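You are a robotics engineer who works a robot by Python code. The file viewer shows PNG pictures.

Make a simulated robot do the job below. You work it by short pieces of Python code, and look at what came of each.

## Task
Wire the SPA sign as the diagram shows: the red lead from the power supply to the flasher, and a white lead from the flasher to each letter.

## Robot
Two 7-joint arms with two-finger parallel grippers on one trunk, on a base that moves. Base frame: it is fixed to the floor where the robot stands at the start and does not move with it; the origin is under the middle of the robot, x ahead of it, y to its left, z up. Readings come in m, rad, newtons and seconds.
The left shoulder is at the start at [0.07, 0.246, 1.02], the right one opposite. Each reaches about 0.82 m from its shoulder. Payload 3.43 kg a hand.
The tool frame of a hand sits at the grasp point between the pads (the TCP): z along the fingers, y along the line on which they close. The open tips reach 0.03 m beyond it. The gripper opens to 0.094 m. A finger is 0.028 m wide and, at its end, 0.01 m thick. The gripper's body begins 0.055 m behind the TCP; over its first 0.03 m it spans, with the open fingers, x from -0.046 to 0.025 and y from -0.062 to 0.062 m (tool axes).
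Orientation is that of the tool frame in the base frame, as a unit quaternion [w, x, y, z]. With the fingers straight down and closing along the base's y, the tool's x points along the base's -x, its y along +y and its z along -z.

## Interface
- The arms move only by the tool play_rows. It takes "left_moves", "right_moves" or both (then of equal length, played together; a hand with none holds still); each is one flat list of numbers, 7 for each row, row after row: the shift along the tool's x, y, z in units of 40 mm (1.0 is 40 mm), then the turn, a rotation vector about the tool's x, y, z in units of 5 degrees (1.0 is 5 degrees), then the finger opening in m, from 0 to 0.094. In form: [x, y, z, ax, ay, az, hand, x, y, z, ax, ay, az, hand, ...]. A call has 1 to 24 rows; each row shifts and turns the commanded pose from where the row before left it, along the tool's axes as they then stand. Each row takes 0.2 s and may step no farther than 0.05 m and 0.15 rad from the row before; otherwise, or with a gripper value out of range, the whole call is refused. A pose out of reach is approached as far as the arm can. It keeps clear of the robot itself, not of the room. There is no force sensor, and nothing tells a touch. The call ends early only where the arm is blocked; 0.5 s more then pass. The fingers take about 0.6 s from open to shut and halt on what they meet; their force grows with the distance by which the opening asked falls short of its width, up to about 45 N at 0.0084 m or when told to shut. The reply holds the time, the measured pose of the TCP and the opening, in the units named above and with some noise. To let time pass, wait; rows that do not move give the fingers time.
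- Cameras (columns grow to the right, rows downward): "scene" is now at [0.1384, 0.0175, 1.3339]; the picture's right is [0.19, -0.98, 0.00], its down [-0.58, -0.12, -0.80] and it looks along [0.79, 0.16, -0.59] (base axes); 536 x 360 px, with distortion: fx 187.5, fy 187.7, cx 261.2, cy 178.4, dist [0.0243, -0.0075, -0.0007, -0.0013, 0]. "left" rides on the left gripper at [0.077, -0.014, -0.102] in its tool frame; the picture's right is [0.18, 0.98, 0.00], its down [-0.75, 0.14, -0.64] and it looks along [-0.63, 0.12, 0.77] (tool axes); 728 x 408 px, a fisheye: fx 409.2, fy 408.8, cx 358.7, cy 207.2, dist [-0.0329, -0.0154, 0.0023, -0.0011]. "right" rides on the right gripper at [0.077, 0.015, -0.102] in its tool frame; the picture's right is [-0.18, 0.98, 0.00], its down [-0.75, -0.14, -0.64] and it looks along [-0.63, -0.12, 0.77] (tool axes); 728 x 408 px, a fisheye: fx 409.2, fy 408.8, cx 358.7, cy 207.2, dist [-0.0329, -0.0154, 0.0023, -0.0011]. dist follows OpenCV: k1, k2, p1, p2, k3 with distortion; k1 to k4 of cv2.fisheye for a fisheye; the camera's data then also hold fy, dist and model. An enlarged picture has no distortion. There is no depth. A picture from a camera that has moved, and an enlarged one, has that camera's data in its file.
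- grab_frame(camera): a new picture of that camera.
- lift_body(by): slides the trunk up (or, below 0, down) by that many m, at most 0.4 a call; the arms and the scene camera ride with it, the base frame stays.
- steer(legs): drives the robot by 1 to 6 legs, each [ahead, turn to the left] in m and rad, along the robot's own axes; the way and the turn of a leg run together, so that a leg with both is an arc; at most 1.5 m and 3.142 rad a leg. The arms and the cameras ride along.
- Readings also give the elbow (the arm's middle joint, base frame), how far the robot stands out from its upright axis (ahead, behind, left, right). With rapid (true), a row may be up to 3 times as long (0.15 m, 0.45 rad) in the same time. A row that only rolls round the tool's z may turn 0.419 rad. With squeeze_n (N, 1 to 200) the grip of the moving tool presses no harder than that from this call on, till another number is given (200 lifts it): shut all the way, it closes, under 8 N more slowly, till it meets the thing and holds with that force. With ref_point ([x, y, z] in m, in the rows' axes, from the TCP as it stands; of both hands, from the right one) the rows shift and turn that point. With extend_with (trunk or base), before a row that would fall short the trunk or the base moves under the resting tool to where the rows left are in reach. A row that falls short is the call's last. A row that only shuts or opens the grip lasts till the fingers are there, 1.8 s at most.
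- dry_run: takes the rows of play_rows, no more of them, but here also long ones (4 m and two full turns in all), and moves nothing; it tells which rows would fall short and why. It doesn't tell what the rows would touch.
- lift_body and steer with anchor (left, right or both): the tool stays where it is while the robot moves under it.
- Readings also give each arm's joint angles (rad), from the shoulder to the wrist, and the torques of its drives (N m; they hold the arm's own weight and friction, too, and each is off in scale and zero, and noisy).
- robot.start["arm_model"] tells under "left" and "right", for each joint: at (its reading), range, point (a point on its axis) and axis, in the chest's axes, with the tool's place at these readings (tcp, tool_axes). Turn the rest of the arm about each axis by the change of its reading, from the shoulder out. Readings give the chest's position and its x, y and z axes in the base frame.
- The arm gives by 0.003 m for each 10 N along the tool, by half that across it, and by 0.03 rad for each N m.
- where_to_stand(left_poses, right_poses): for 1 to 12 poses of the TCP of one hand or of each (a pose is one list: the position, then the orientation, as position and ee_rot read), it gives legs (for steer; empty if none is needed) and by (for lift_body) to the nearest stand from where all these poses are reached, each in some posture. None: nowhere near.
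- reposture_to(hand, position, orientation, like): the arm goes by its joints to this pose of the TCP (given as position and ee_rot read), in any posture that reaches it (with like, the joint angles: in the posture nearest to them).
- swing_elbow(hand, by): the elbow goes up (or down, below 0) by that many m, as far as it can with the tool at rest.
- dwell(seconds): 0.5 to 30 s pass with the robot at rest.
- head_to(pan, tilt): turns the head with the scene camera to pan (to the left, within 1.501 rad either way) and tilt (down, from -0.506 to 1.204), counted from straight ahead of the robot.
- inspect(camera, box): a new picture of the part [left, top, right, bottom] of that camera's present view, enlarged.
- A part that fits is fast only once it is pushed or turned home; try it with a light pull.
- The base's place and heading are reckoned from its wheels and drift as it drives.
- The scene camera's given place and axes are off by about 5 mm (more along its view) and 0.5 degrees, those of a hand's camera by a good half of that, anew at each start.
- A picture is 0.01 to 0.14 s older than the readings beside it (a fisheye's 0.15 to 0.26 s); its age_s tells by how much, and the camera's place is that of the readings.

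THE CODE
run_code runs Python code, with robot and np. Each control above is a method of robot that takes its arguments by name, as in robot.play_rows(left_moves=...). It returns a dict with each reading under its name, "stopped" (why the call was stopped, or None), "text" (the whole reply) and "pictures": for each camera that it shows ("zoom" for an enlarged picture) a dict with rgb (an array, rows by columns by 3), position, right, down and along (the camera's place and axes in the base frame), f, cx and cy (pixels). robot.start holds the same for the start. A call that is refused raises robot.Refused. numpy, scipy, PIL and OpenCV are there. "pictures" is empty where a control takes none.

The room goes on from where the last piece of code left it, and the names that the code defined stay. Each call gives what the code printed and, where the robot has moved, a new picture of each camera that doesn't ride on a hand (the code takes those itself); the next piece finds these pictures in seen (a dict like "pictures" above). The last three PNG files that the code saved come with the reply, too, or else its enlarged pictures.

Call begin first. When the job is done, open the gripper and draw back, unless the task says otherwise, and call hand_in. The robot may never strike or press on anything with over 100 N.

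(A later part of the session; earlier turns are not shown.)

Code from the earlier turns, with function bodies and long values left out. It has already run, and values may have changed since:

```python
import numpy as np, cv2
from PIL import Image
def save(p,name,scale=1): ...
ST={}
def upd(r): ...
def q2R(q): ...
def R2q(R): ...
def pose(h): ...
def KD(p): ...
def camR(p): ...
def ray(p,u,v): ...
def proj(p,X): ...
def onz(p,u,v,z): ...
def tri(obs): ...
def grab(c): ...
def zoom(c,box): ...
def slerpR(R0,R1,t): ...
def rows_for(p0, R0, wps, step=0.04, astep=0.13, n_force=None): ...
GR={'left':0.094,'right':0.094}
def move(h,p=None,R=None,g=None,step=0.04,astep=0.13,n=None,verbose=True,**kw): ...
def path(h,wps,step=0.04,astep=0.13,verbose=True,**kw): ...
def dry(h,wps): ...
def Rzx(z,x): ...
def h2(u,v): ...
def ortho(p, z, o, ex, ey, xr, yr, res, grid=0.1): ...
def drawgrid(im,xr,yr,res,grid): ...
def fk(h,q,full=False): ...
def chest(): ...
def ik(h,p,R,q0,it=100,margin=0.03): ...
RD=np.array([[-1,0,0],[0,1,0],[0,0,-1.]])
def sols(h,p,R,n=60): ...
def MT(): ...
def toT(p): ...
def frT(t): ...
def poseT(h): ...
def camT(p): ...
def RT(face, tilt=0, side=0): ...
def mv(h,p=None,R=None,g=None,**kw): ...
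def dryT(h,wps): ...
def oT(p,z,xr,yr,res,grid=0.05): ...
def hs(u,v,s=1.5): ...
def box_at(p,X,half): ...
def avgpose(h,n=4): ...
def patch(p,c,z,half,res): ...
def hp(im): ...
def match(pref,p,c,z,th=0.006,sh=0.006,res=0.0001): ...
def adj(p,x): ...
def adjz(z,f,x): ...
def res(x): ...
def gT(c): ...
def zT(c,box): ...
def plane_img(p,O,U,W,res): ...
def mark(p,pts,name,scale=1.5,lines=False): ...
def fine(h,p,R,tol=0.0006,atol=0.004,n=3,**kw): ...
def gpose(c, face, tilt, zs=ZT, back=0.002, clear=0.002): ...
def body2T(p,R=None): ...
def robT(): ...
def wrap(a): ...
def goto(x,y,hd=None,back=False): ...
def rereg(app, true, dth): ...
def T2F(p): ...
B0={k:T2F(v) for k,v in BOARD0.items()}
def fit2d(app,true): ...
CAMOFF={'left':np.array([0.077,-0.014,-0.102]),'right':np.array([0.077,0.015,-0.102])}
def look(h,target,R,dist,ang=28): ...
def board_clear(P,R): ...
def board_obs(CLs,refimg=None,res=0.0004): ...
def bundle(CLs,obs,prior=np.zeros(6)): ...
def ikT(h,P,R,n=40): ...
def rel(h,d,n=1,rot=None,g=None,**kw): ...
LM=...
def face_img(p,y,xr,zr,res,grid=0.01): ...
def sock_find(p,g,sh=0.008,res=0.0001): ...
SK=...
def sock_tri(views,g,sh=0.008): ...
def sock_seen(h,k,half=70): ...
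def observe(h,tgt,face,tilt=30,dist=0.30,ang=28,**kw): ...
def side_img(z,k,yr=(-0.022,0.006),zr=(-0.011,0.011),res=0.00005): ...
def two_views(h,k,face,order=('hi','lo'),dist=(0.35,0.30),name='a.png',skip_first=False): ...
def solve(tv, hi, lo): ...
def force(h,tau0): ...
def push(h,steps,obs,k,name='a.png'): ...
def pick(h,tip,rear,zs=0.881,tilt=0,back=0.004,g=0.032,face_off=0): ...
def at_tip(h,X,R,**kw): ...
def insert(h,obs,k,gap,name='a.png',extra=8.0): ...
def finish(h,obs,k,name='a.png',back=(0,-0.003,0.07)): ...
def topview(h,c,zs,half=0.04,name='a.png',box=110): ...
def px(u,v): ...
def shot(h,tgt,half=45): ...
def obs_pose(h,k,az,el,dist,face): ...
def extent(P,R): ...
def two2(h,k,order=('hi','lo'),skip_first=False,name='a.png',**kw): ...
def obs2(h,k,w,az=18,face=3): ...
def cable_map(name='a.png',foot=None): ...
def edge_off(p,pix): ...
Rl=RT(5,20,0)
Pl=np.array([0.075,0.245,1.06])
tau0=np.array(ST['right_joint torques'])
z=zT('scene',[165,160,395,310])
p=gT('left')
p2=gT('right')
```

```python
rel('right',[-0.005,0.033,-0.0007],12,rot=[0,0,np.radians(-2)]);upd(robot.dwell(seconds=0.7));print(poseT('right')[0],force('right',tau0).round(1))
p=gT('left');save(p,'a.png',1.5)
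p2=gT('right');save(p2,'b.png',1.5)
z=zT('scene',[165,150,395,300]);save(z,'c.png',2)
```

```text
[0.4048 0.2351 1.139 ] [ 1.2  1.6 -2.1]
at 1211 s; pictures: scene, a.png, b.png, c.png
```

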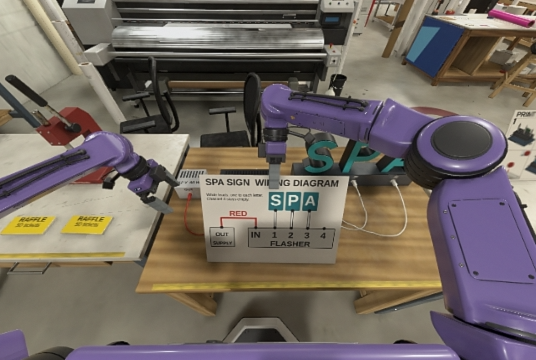

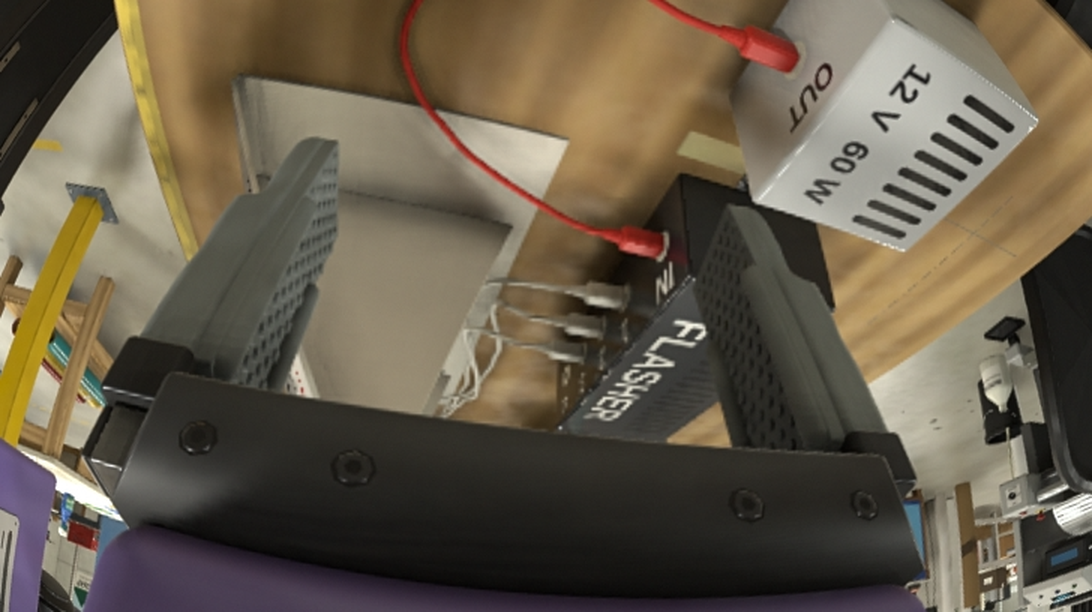

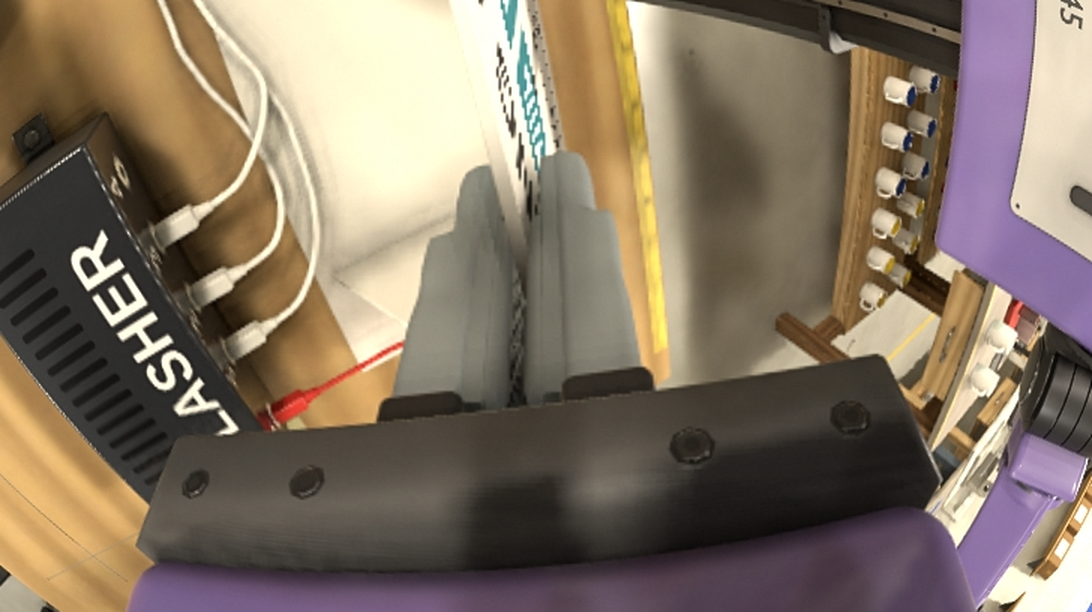

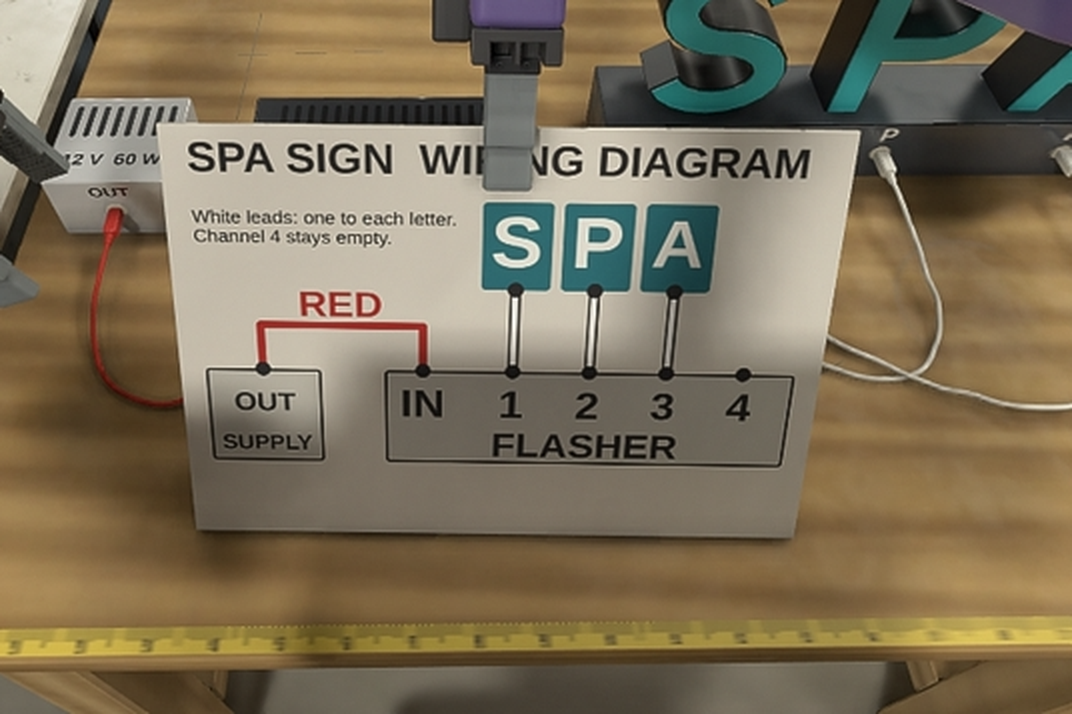

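```python
cur={}
for n_,(u,v),zz in [('TR',(158,124),1.143),('TL',(860,130),1.143),('BR',(197,529),0.885),('BL',(794,537),0.885)]:
    cur[n_]=onz(z,*h2(u,v),zz);print(n_,cur[n_],(cur[n_]-B0[n_]).round(4))
print('OUT',onz(z,*h2(116,213),0.916)-SK['OUT'],'P',onz(z,*h2(882,154),0.9175)-SK['P'],'psL',onz(z,*h2(44,181),0.954)-LM['psL'])
print('NR by left cam',onz(p,*hs(568,139),0.884),'BR',onz(p,*hs(238,77),0.884), 'IN',onz(p,*hs(660,246),0.9163))
```

```text
TR [0.1938 0.2485 1.143 ] [ 0.0099 -0.0302  0.0008]
TL [0.6168 0.241  1.143 ] [ 0.0151 -0.014  -0.0013]
BR [0.19   0.0951 0.885 ] [ 0.0164 -0.0324  0.002 ]
BL [0.6122 0.087  0.885 ] [ 0.0162 -0.0165  0.002 ]
OUT [-0.0022 -0.0002  0.    ] P [0.0018 0.0055 0.    ] psL [-0.0007  0.003   0.    ]
NR by left cam [0.1926 0.283  0.884 ] BR [0.1913 0.0976 0.884 ] IN [0.2252 0.3491 0.9163]
at 1211 s; pictures: none, as the robot has not moved
```

```python
rel('right',[-0.005,0.008,0],4);upd(robot.dwell(seconds=0.6));print(poseT('right')[0],force('right',tau0).round(1))
rel('right',[0,-0.001,0],1)
rel('right',[0,0,0],1,g=0.012);rel('right',[0,0,0],2,g=0.03);rel('right',[0,0,0],2,g=0.05);upd(robot.dwell(seconds=0.6))
P,R=poseT('right');print(P,ST['right_gripper_width'])
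print(dryT('right',[(P-0.06*R[:,2],R),(P-0.06*R[:,2]+[0,-0.02,0.06],R)]))
p=gT('left');save(p,'a.png',1.5)
p2=gT('right');save(p2,'b.png',1.5)
```

```text
[0.4005 0.2453 1.1386] [ 0.9  1.3 -1.8]
[0.3998 0.2434 1.1374] 0.0501
every row is in reach
at 1216 s; pictures: scene, a.png, b.png
```

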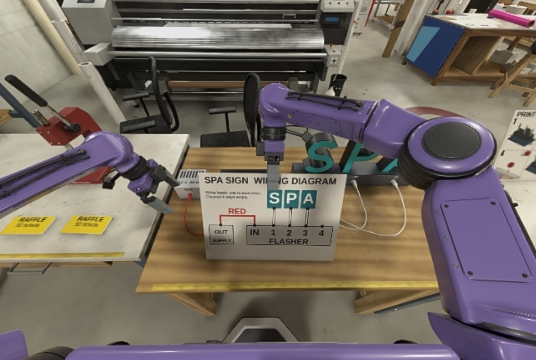

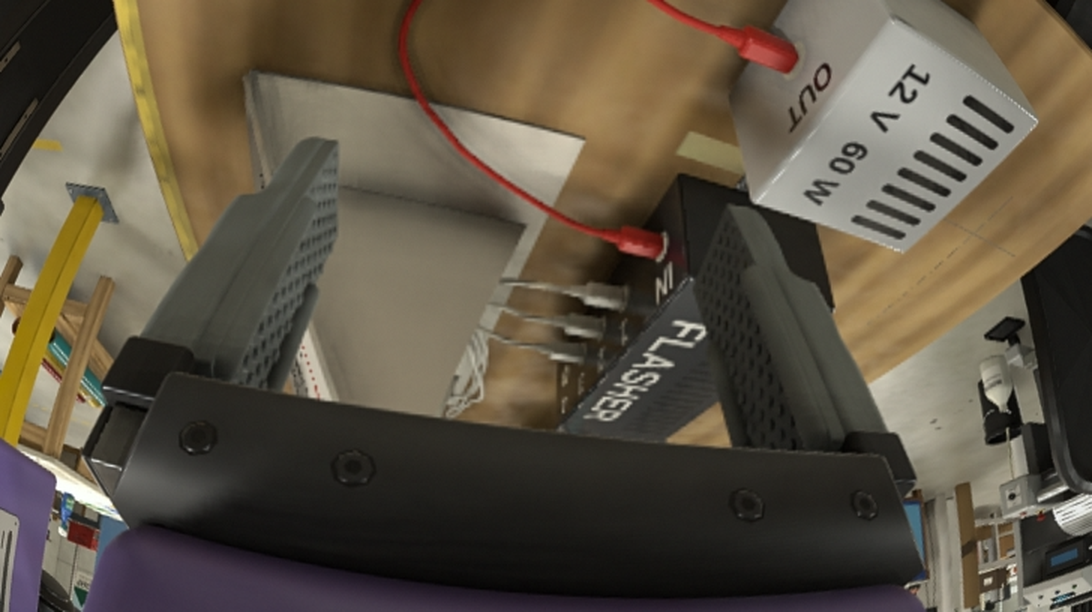

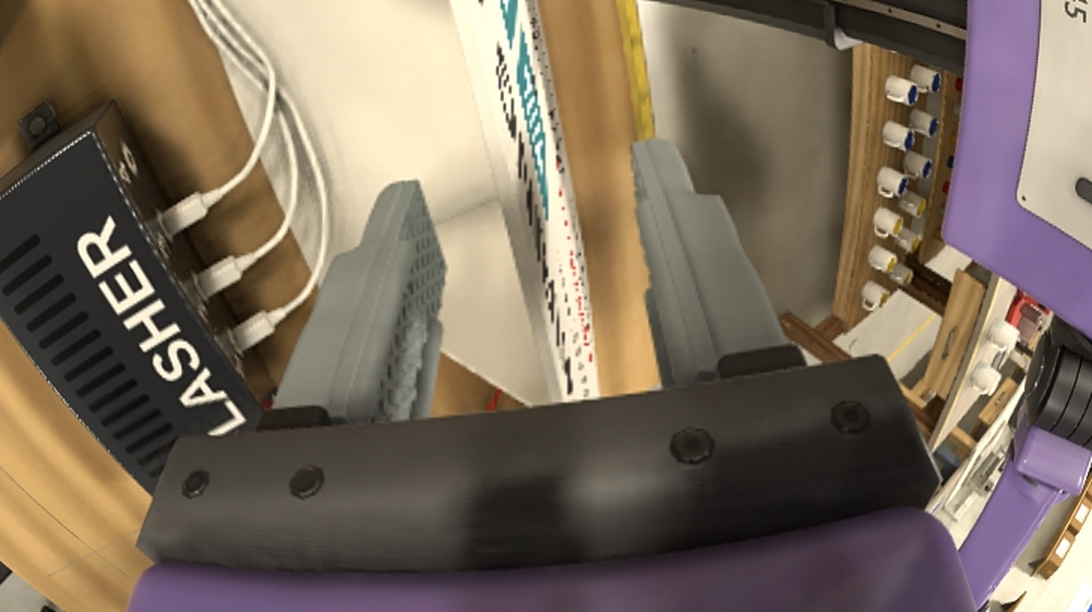

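```python
P,R=poseT('right')
mv('right',P-0.06*R[:,2],R,step=0.015);mv('right',P-0.06*R[:,2]+[0,-0.02,0.06],R,step=0.02)
upd(robot.dwell(seconds=0.6))
p2=gT('right');mark(p2,[SK[k] for k in SK],'b.png',1.5)
p=shot('left',SK['OUT']+[0,-0.01,0],45);save(p,'a.png',1)
p=shot('left',SK['IN']+[0.03,-0.01,0],60);save(p,'c.png',1)
```

```text
right T [0.3992 0.2732 1.1901] err [-0.0015 -0.0002  0.0008] aerr 0.003 w 0.0501 q [ 2.01  0.04  1.06  0.86  0.39 -2.46  0.15] []
right T [0.4022 0.2534 1.2502] err [ 0.0016 -0.      0.0009] aerr 0.004 w 0.0501 q [ 2.14  0.05  1.06  0.9   0.59 -2.6   0.3 ] []
at 1220 s; pictures: scene, b.png, a.png, c.png
```

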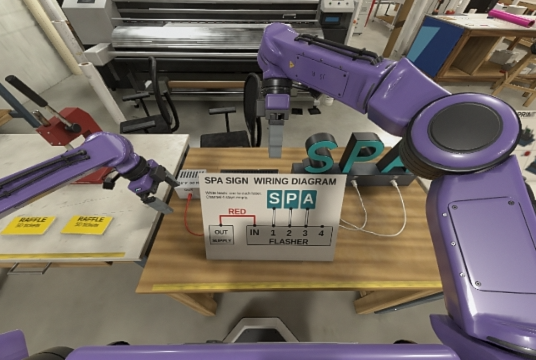

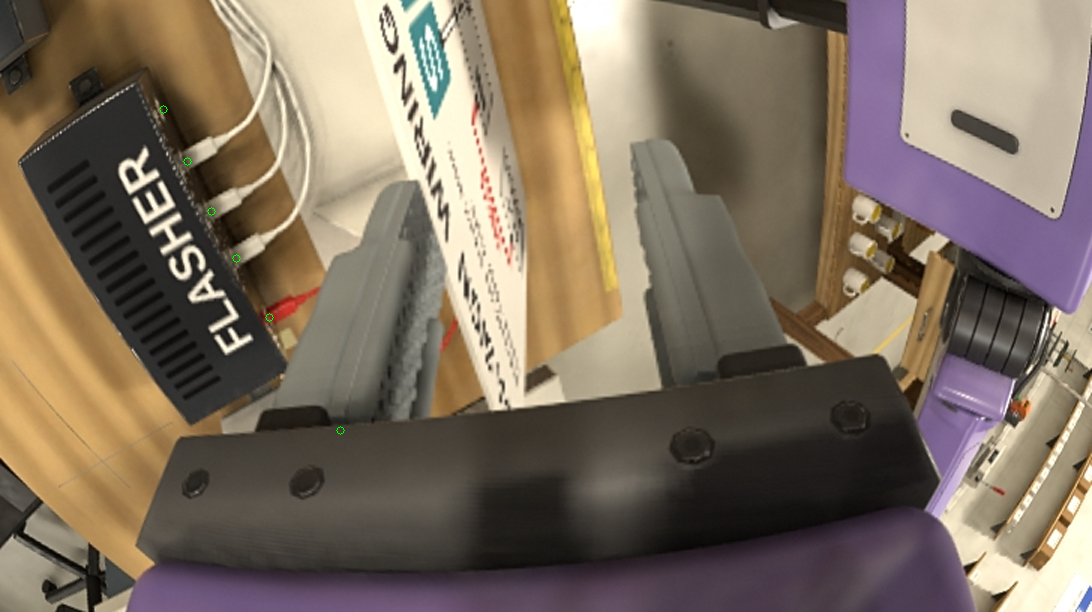

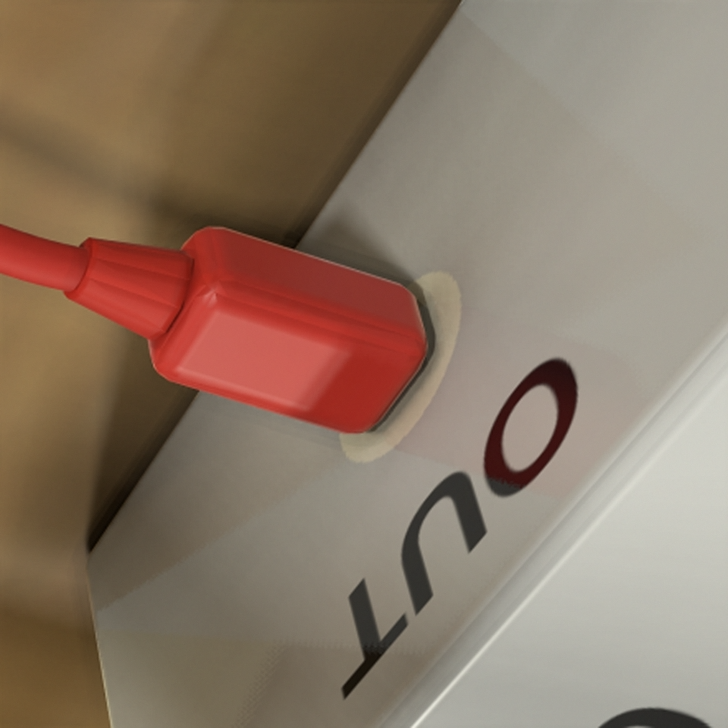

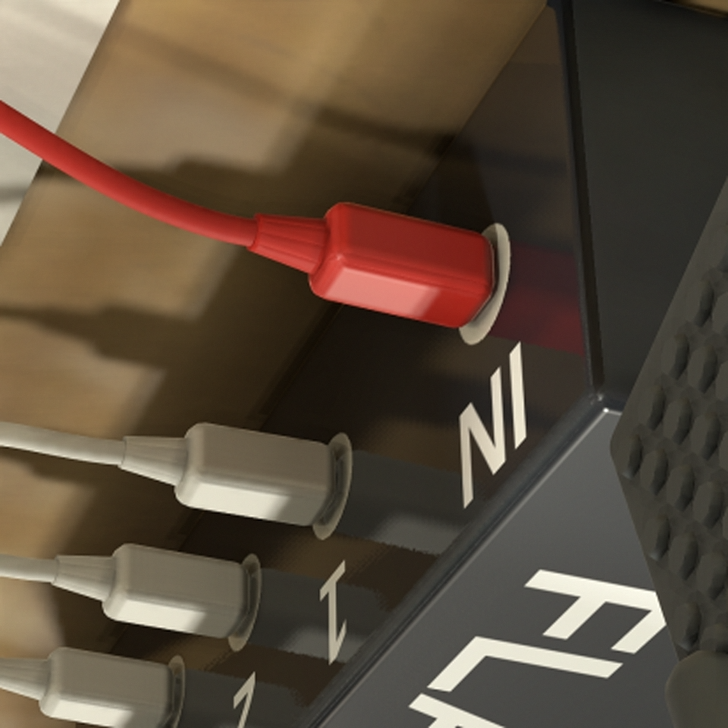

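```python
p=shot('right',(SK['1']+SK['2'])/2+[0,-0.01,0],62);save(p,'a.png',1.2);print(p['position'])
# look at S,P,A from the right, above
Rr=RT(150,15,0);Pr=np.array([0.86,0.30,1.10]);print(extent(Pr,Rr),Pr+Rr@CAMOFF['right'])
print(dryT('right',[(np.array([0.6,0.20,1.27]),RT(165,0,15)),(np.array([0.86,0.24,1.25]),Rr),(Pr,Rr)]))
```

```text
[0.4755 0.2889 1.3439]
(array([0.801, 0.225, 1.067]), array([0.97 , 0.371, 1.169])) [0.9398 0.2366 1.1786]
every row is in reach
at 1221 s; pictures: scene, a.png
```

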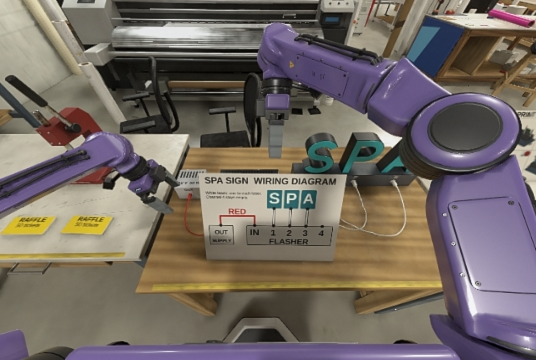

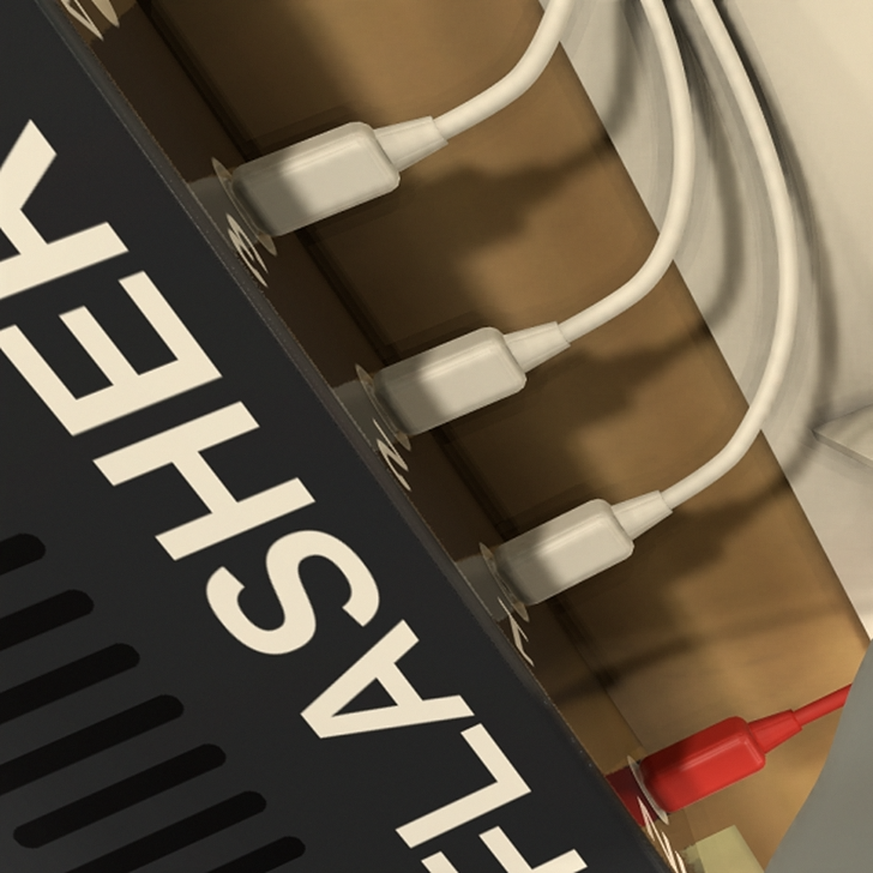

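```python
Rr=RT(178,0,18);Pr=np.array([0.80,0.29,1.24])
print(dryT('right',[(np.array([0.6,0.27,1.26]),Rr),(Pr,Rr)]))
mv('right',np.array([0.6,0.27,1.26]),Rr);upd(robot.dwell(seconds=0.6))
pm=gT('right');save(pm,'b.png',1.5)
ims=[shot('right',SK['S']+[0,-0.01,0],36)['rgb']]
mv('right',Pr,Rr)
ims+=[shot('right',SK['P']+[0,-0.01,0],36)['rgb']]
pm2=gT('right');save(pm2,'c.png',1.5)
if 'every' in str(dry('right',[(frT(Pr+[0.10,-0.02,0]),MT()@Rr,GR['right'])])): mv('right',Pr+[0.10,-0.02,0],Rr)
ims+=[shot('right',SK['A']+[0,-0.01,0],36)['rgb']]
Image.fromarray(np.hstack([cv2.resize(i,(480,480),interpolation=cv2.INTER_AREA) for i in ims])).save('a.png')
```

```text
every row is in reach
right T [0.5973 0.2703 1.2575] err [-0.0027  0.0003 -0.0025] aerr 0.005 w 0.0501 q [ 2.22  0.6   1.13  1.26  0.13 -2.52  0.08] []
right T [0.8004 0.288  1.2416] err [ 0.0004 -0.002   0.0016] aerr 0.004 w 0.0501 q [ 2.3   0.71  0.74  0.95  0.09 -2.58 -0.46] []
right T [0.9014 0.2715 1.2414] err [0.0014 0.0015 0.0014] aerr 0.003 w 0.0501 q [ 2.26  0.73  0.58  0.69  0.1  -2.62 -0.73] []
at 1228 s; pictures: scene, b.png, c.png, a.png
```

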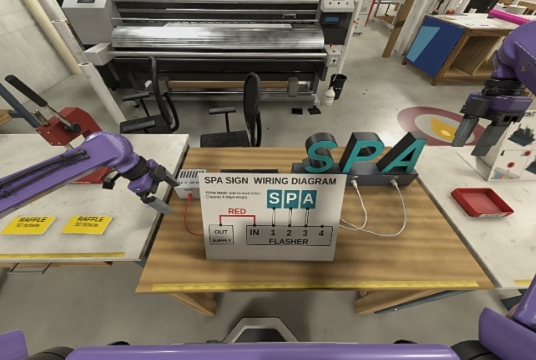

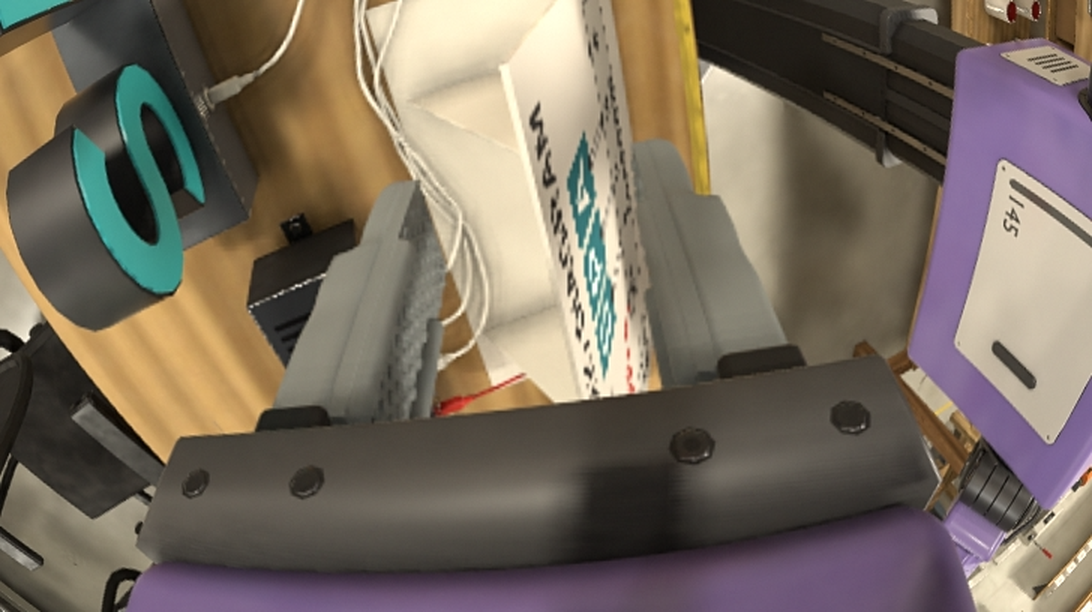

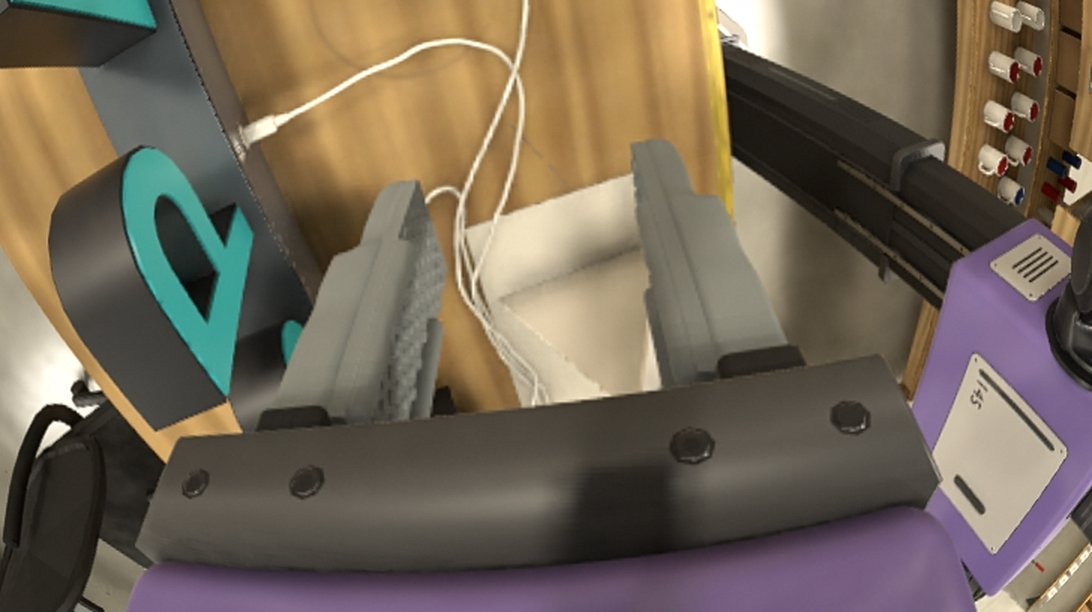

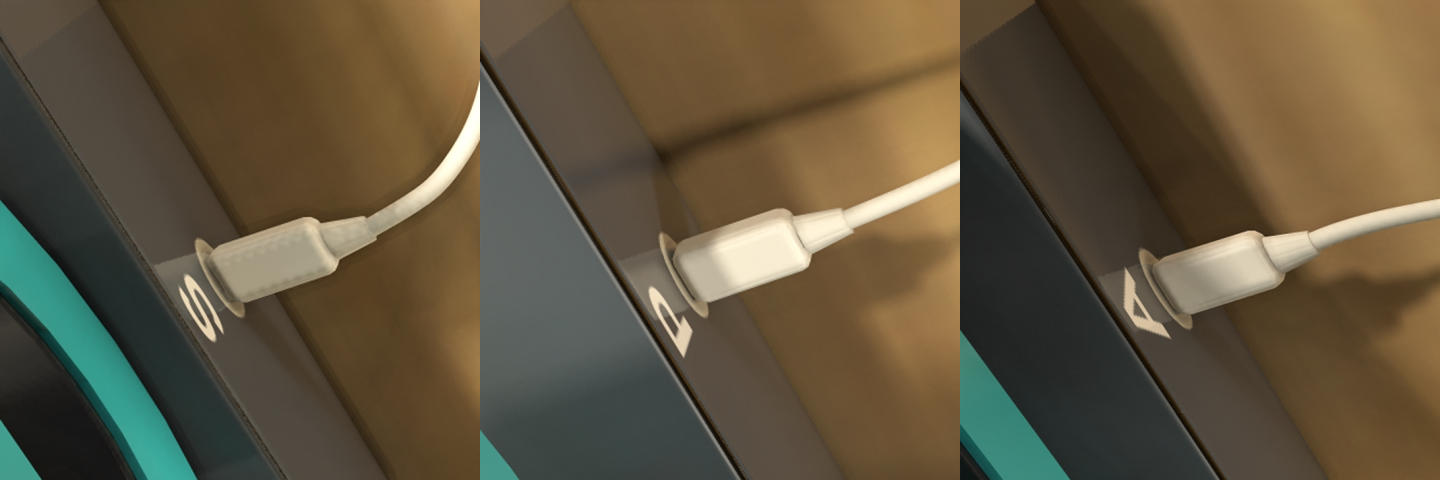

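```python
mv('left',poseT('left')[0]+[-0.01,-0.02,0.19],g=0.094,step=0.03)
P,R=body2T([0.36,0.33,1.25],RD);print(dryT('left',[(P,R)]));mv('left',P,R,g=0.094)
P,R=body2T([0.36,-0.36,1.27],RD);print(dryT('right',[(P,R)]));mv('right',P,R,g=0.094)
upd(robot.dwell(seconds=2))
z=zT('scene',[165,150,425,300]);save(z,'a.png',2)
print(proj(z,np.array([B0[k] for k in('TR','TL','BR','BL')]))*2+0.5)
```

```text
left T [0.067  0.2242 1.2492] err [ 0.0028 -0.0004 -0.0019] aerr None w 0.0942 q [ 2.3   1.21  1.24  1.74 -0.3  -2.04 -0.2 ] []
every row is in reach
left T [0.039  0.122  1.2512] err [-0.0001 -0.0008  0.0012] aerr 0.009 w 0.0942 q [ 2.72  1.36  0.98  2.1  -0.12 -2.49  1.74] []
every row is in reach
right T [0.7286 0.1138 1.2703] err [-0.0005 -0.0034  0.0003] aerr 0.002 w 0.0942 q [ 2.98  1.36  0.75  2.04 -0.03 -2.6   1.73] []
[[135.2257 121.1171]
 [734.4337 140.7898]
 [162.3685 470.5669]
 [677.4351 497.0639]]
at 1238 s; pictures: scene, a.png
```

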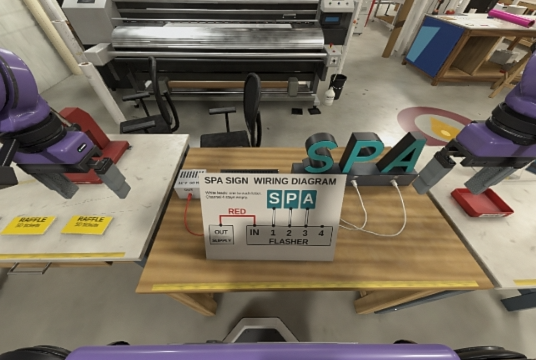

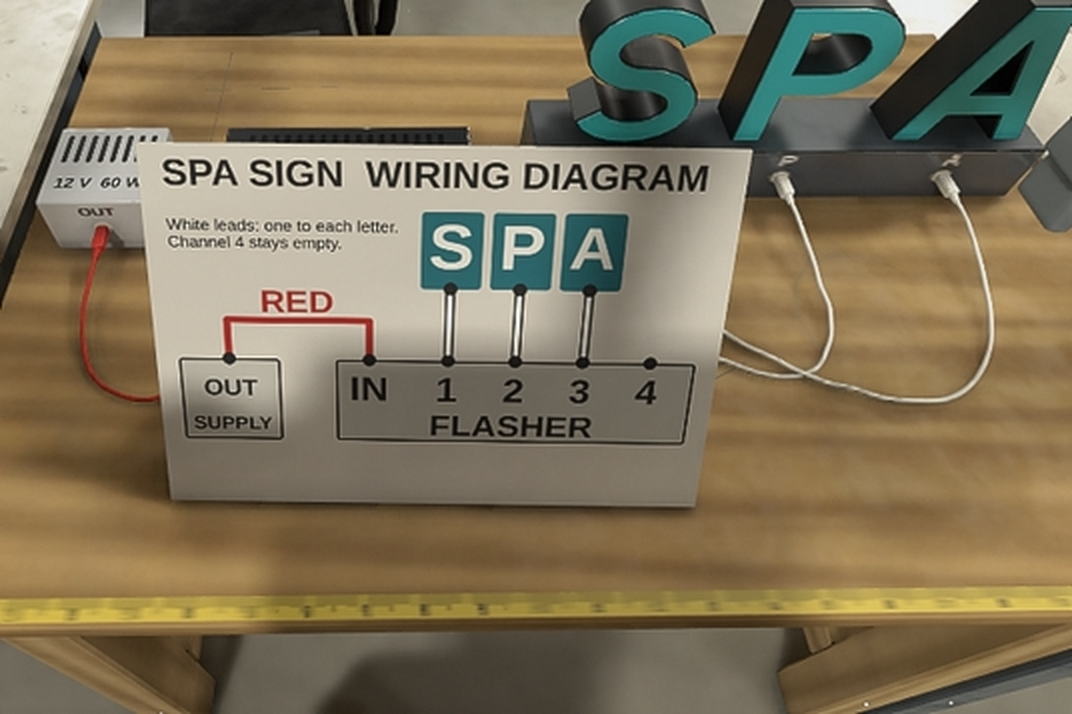

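```python
ds=[]
for n_,(u,v),zz in [('TR',(138,143),1.143),('TL',(753,149),1.143),('BR',(171,499),0.885),('BL',(695,506),0.885)]:
    cur[n_]=onz(z,*h2(u,v),zz);ds.append(cur[n_]-B0[n_]);print(n_,cur[n_],ds[-1].round(4))
print('mean',np.mean(ds,0).round(4),'yaw',np.degrees(np.arctan2(*(cur['TL']-cur['TR'])[[1,0]])))
r=upd(robot.steer(legs=[[-0.28,0]]));print(r['stopped'],robT())
upd(robot.head_to(pan=-0.1,tilt=0.65));upd(robot.dwell(seconds=2))
z=zT('scene',[165,130,385,275]);save(z,'a.png',2)
print(ST['left_gripper_width'],ST['right_gripper_width'])
```

```text
TR [0.1907 0.2567 1.143 ] [ 0.0068 -0.022   0.0008]
TL [0.6129 0.2484 1.143 ] [ 0.0112 -0.0066 -0.0013]
BR [0.1856 0.1039 0.885 ] [ 0.012  -0.0236  0.002 ]
BL [0.6077 0.0958 0.885 ] [ 0.0117 -0.0077  0.002 ]
mean [ 0.0104 -0.0149  0.0009] yaw -1.1238953974288446
None [ 0.3667 -0.5234 89.5341]
0.0942 0.0942
at 1244 s; pictures: scene, a.png
```

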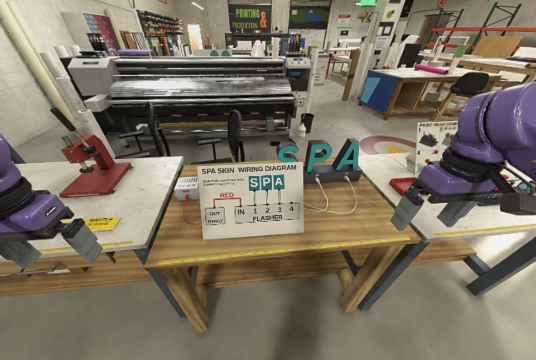

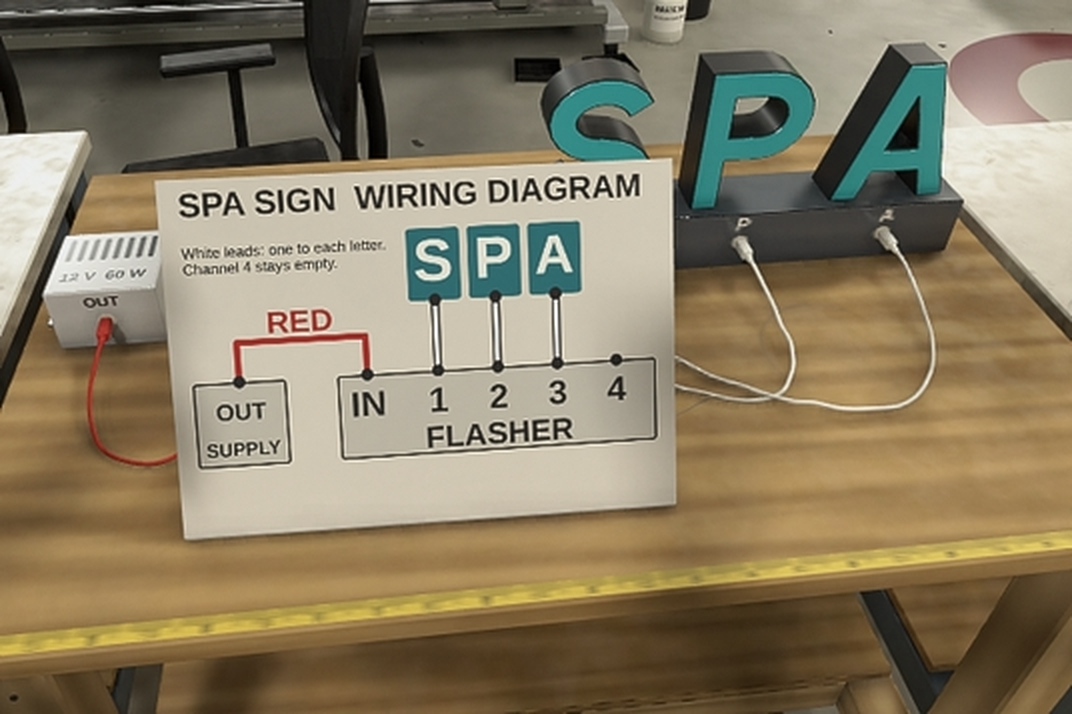

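Request:
hand_in()

```text
Handed in.
```

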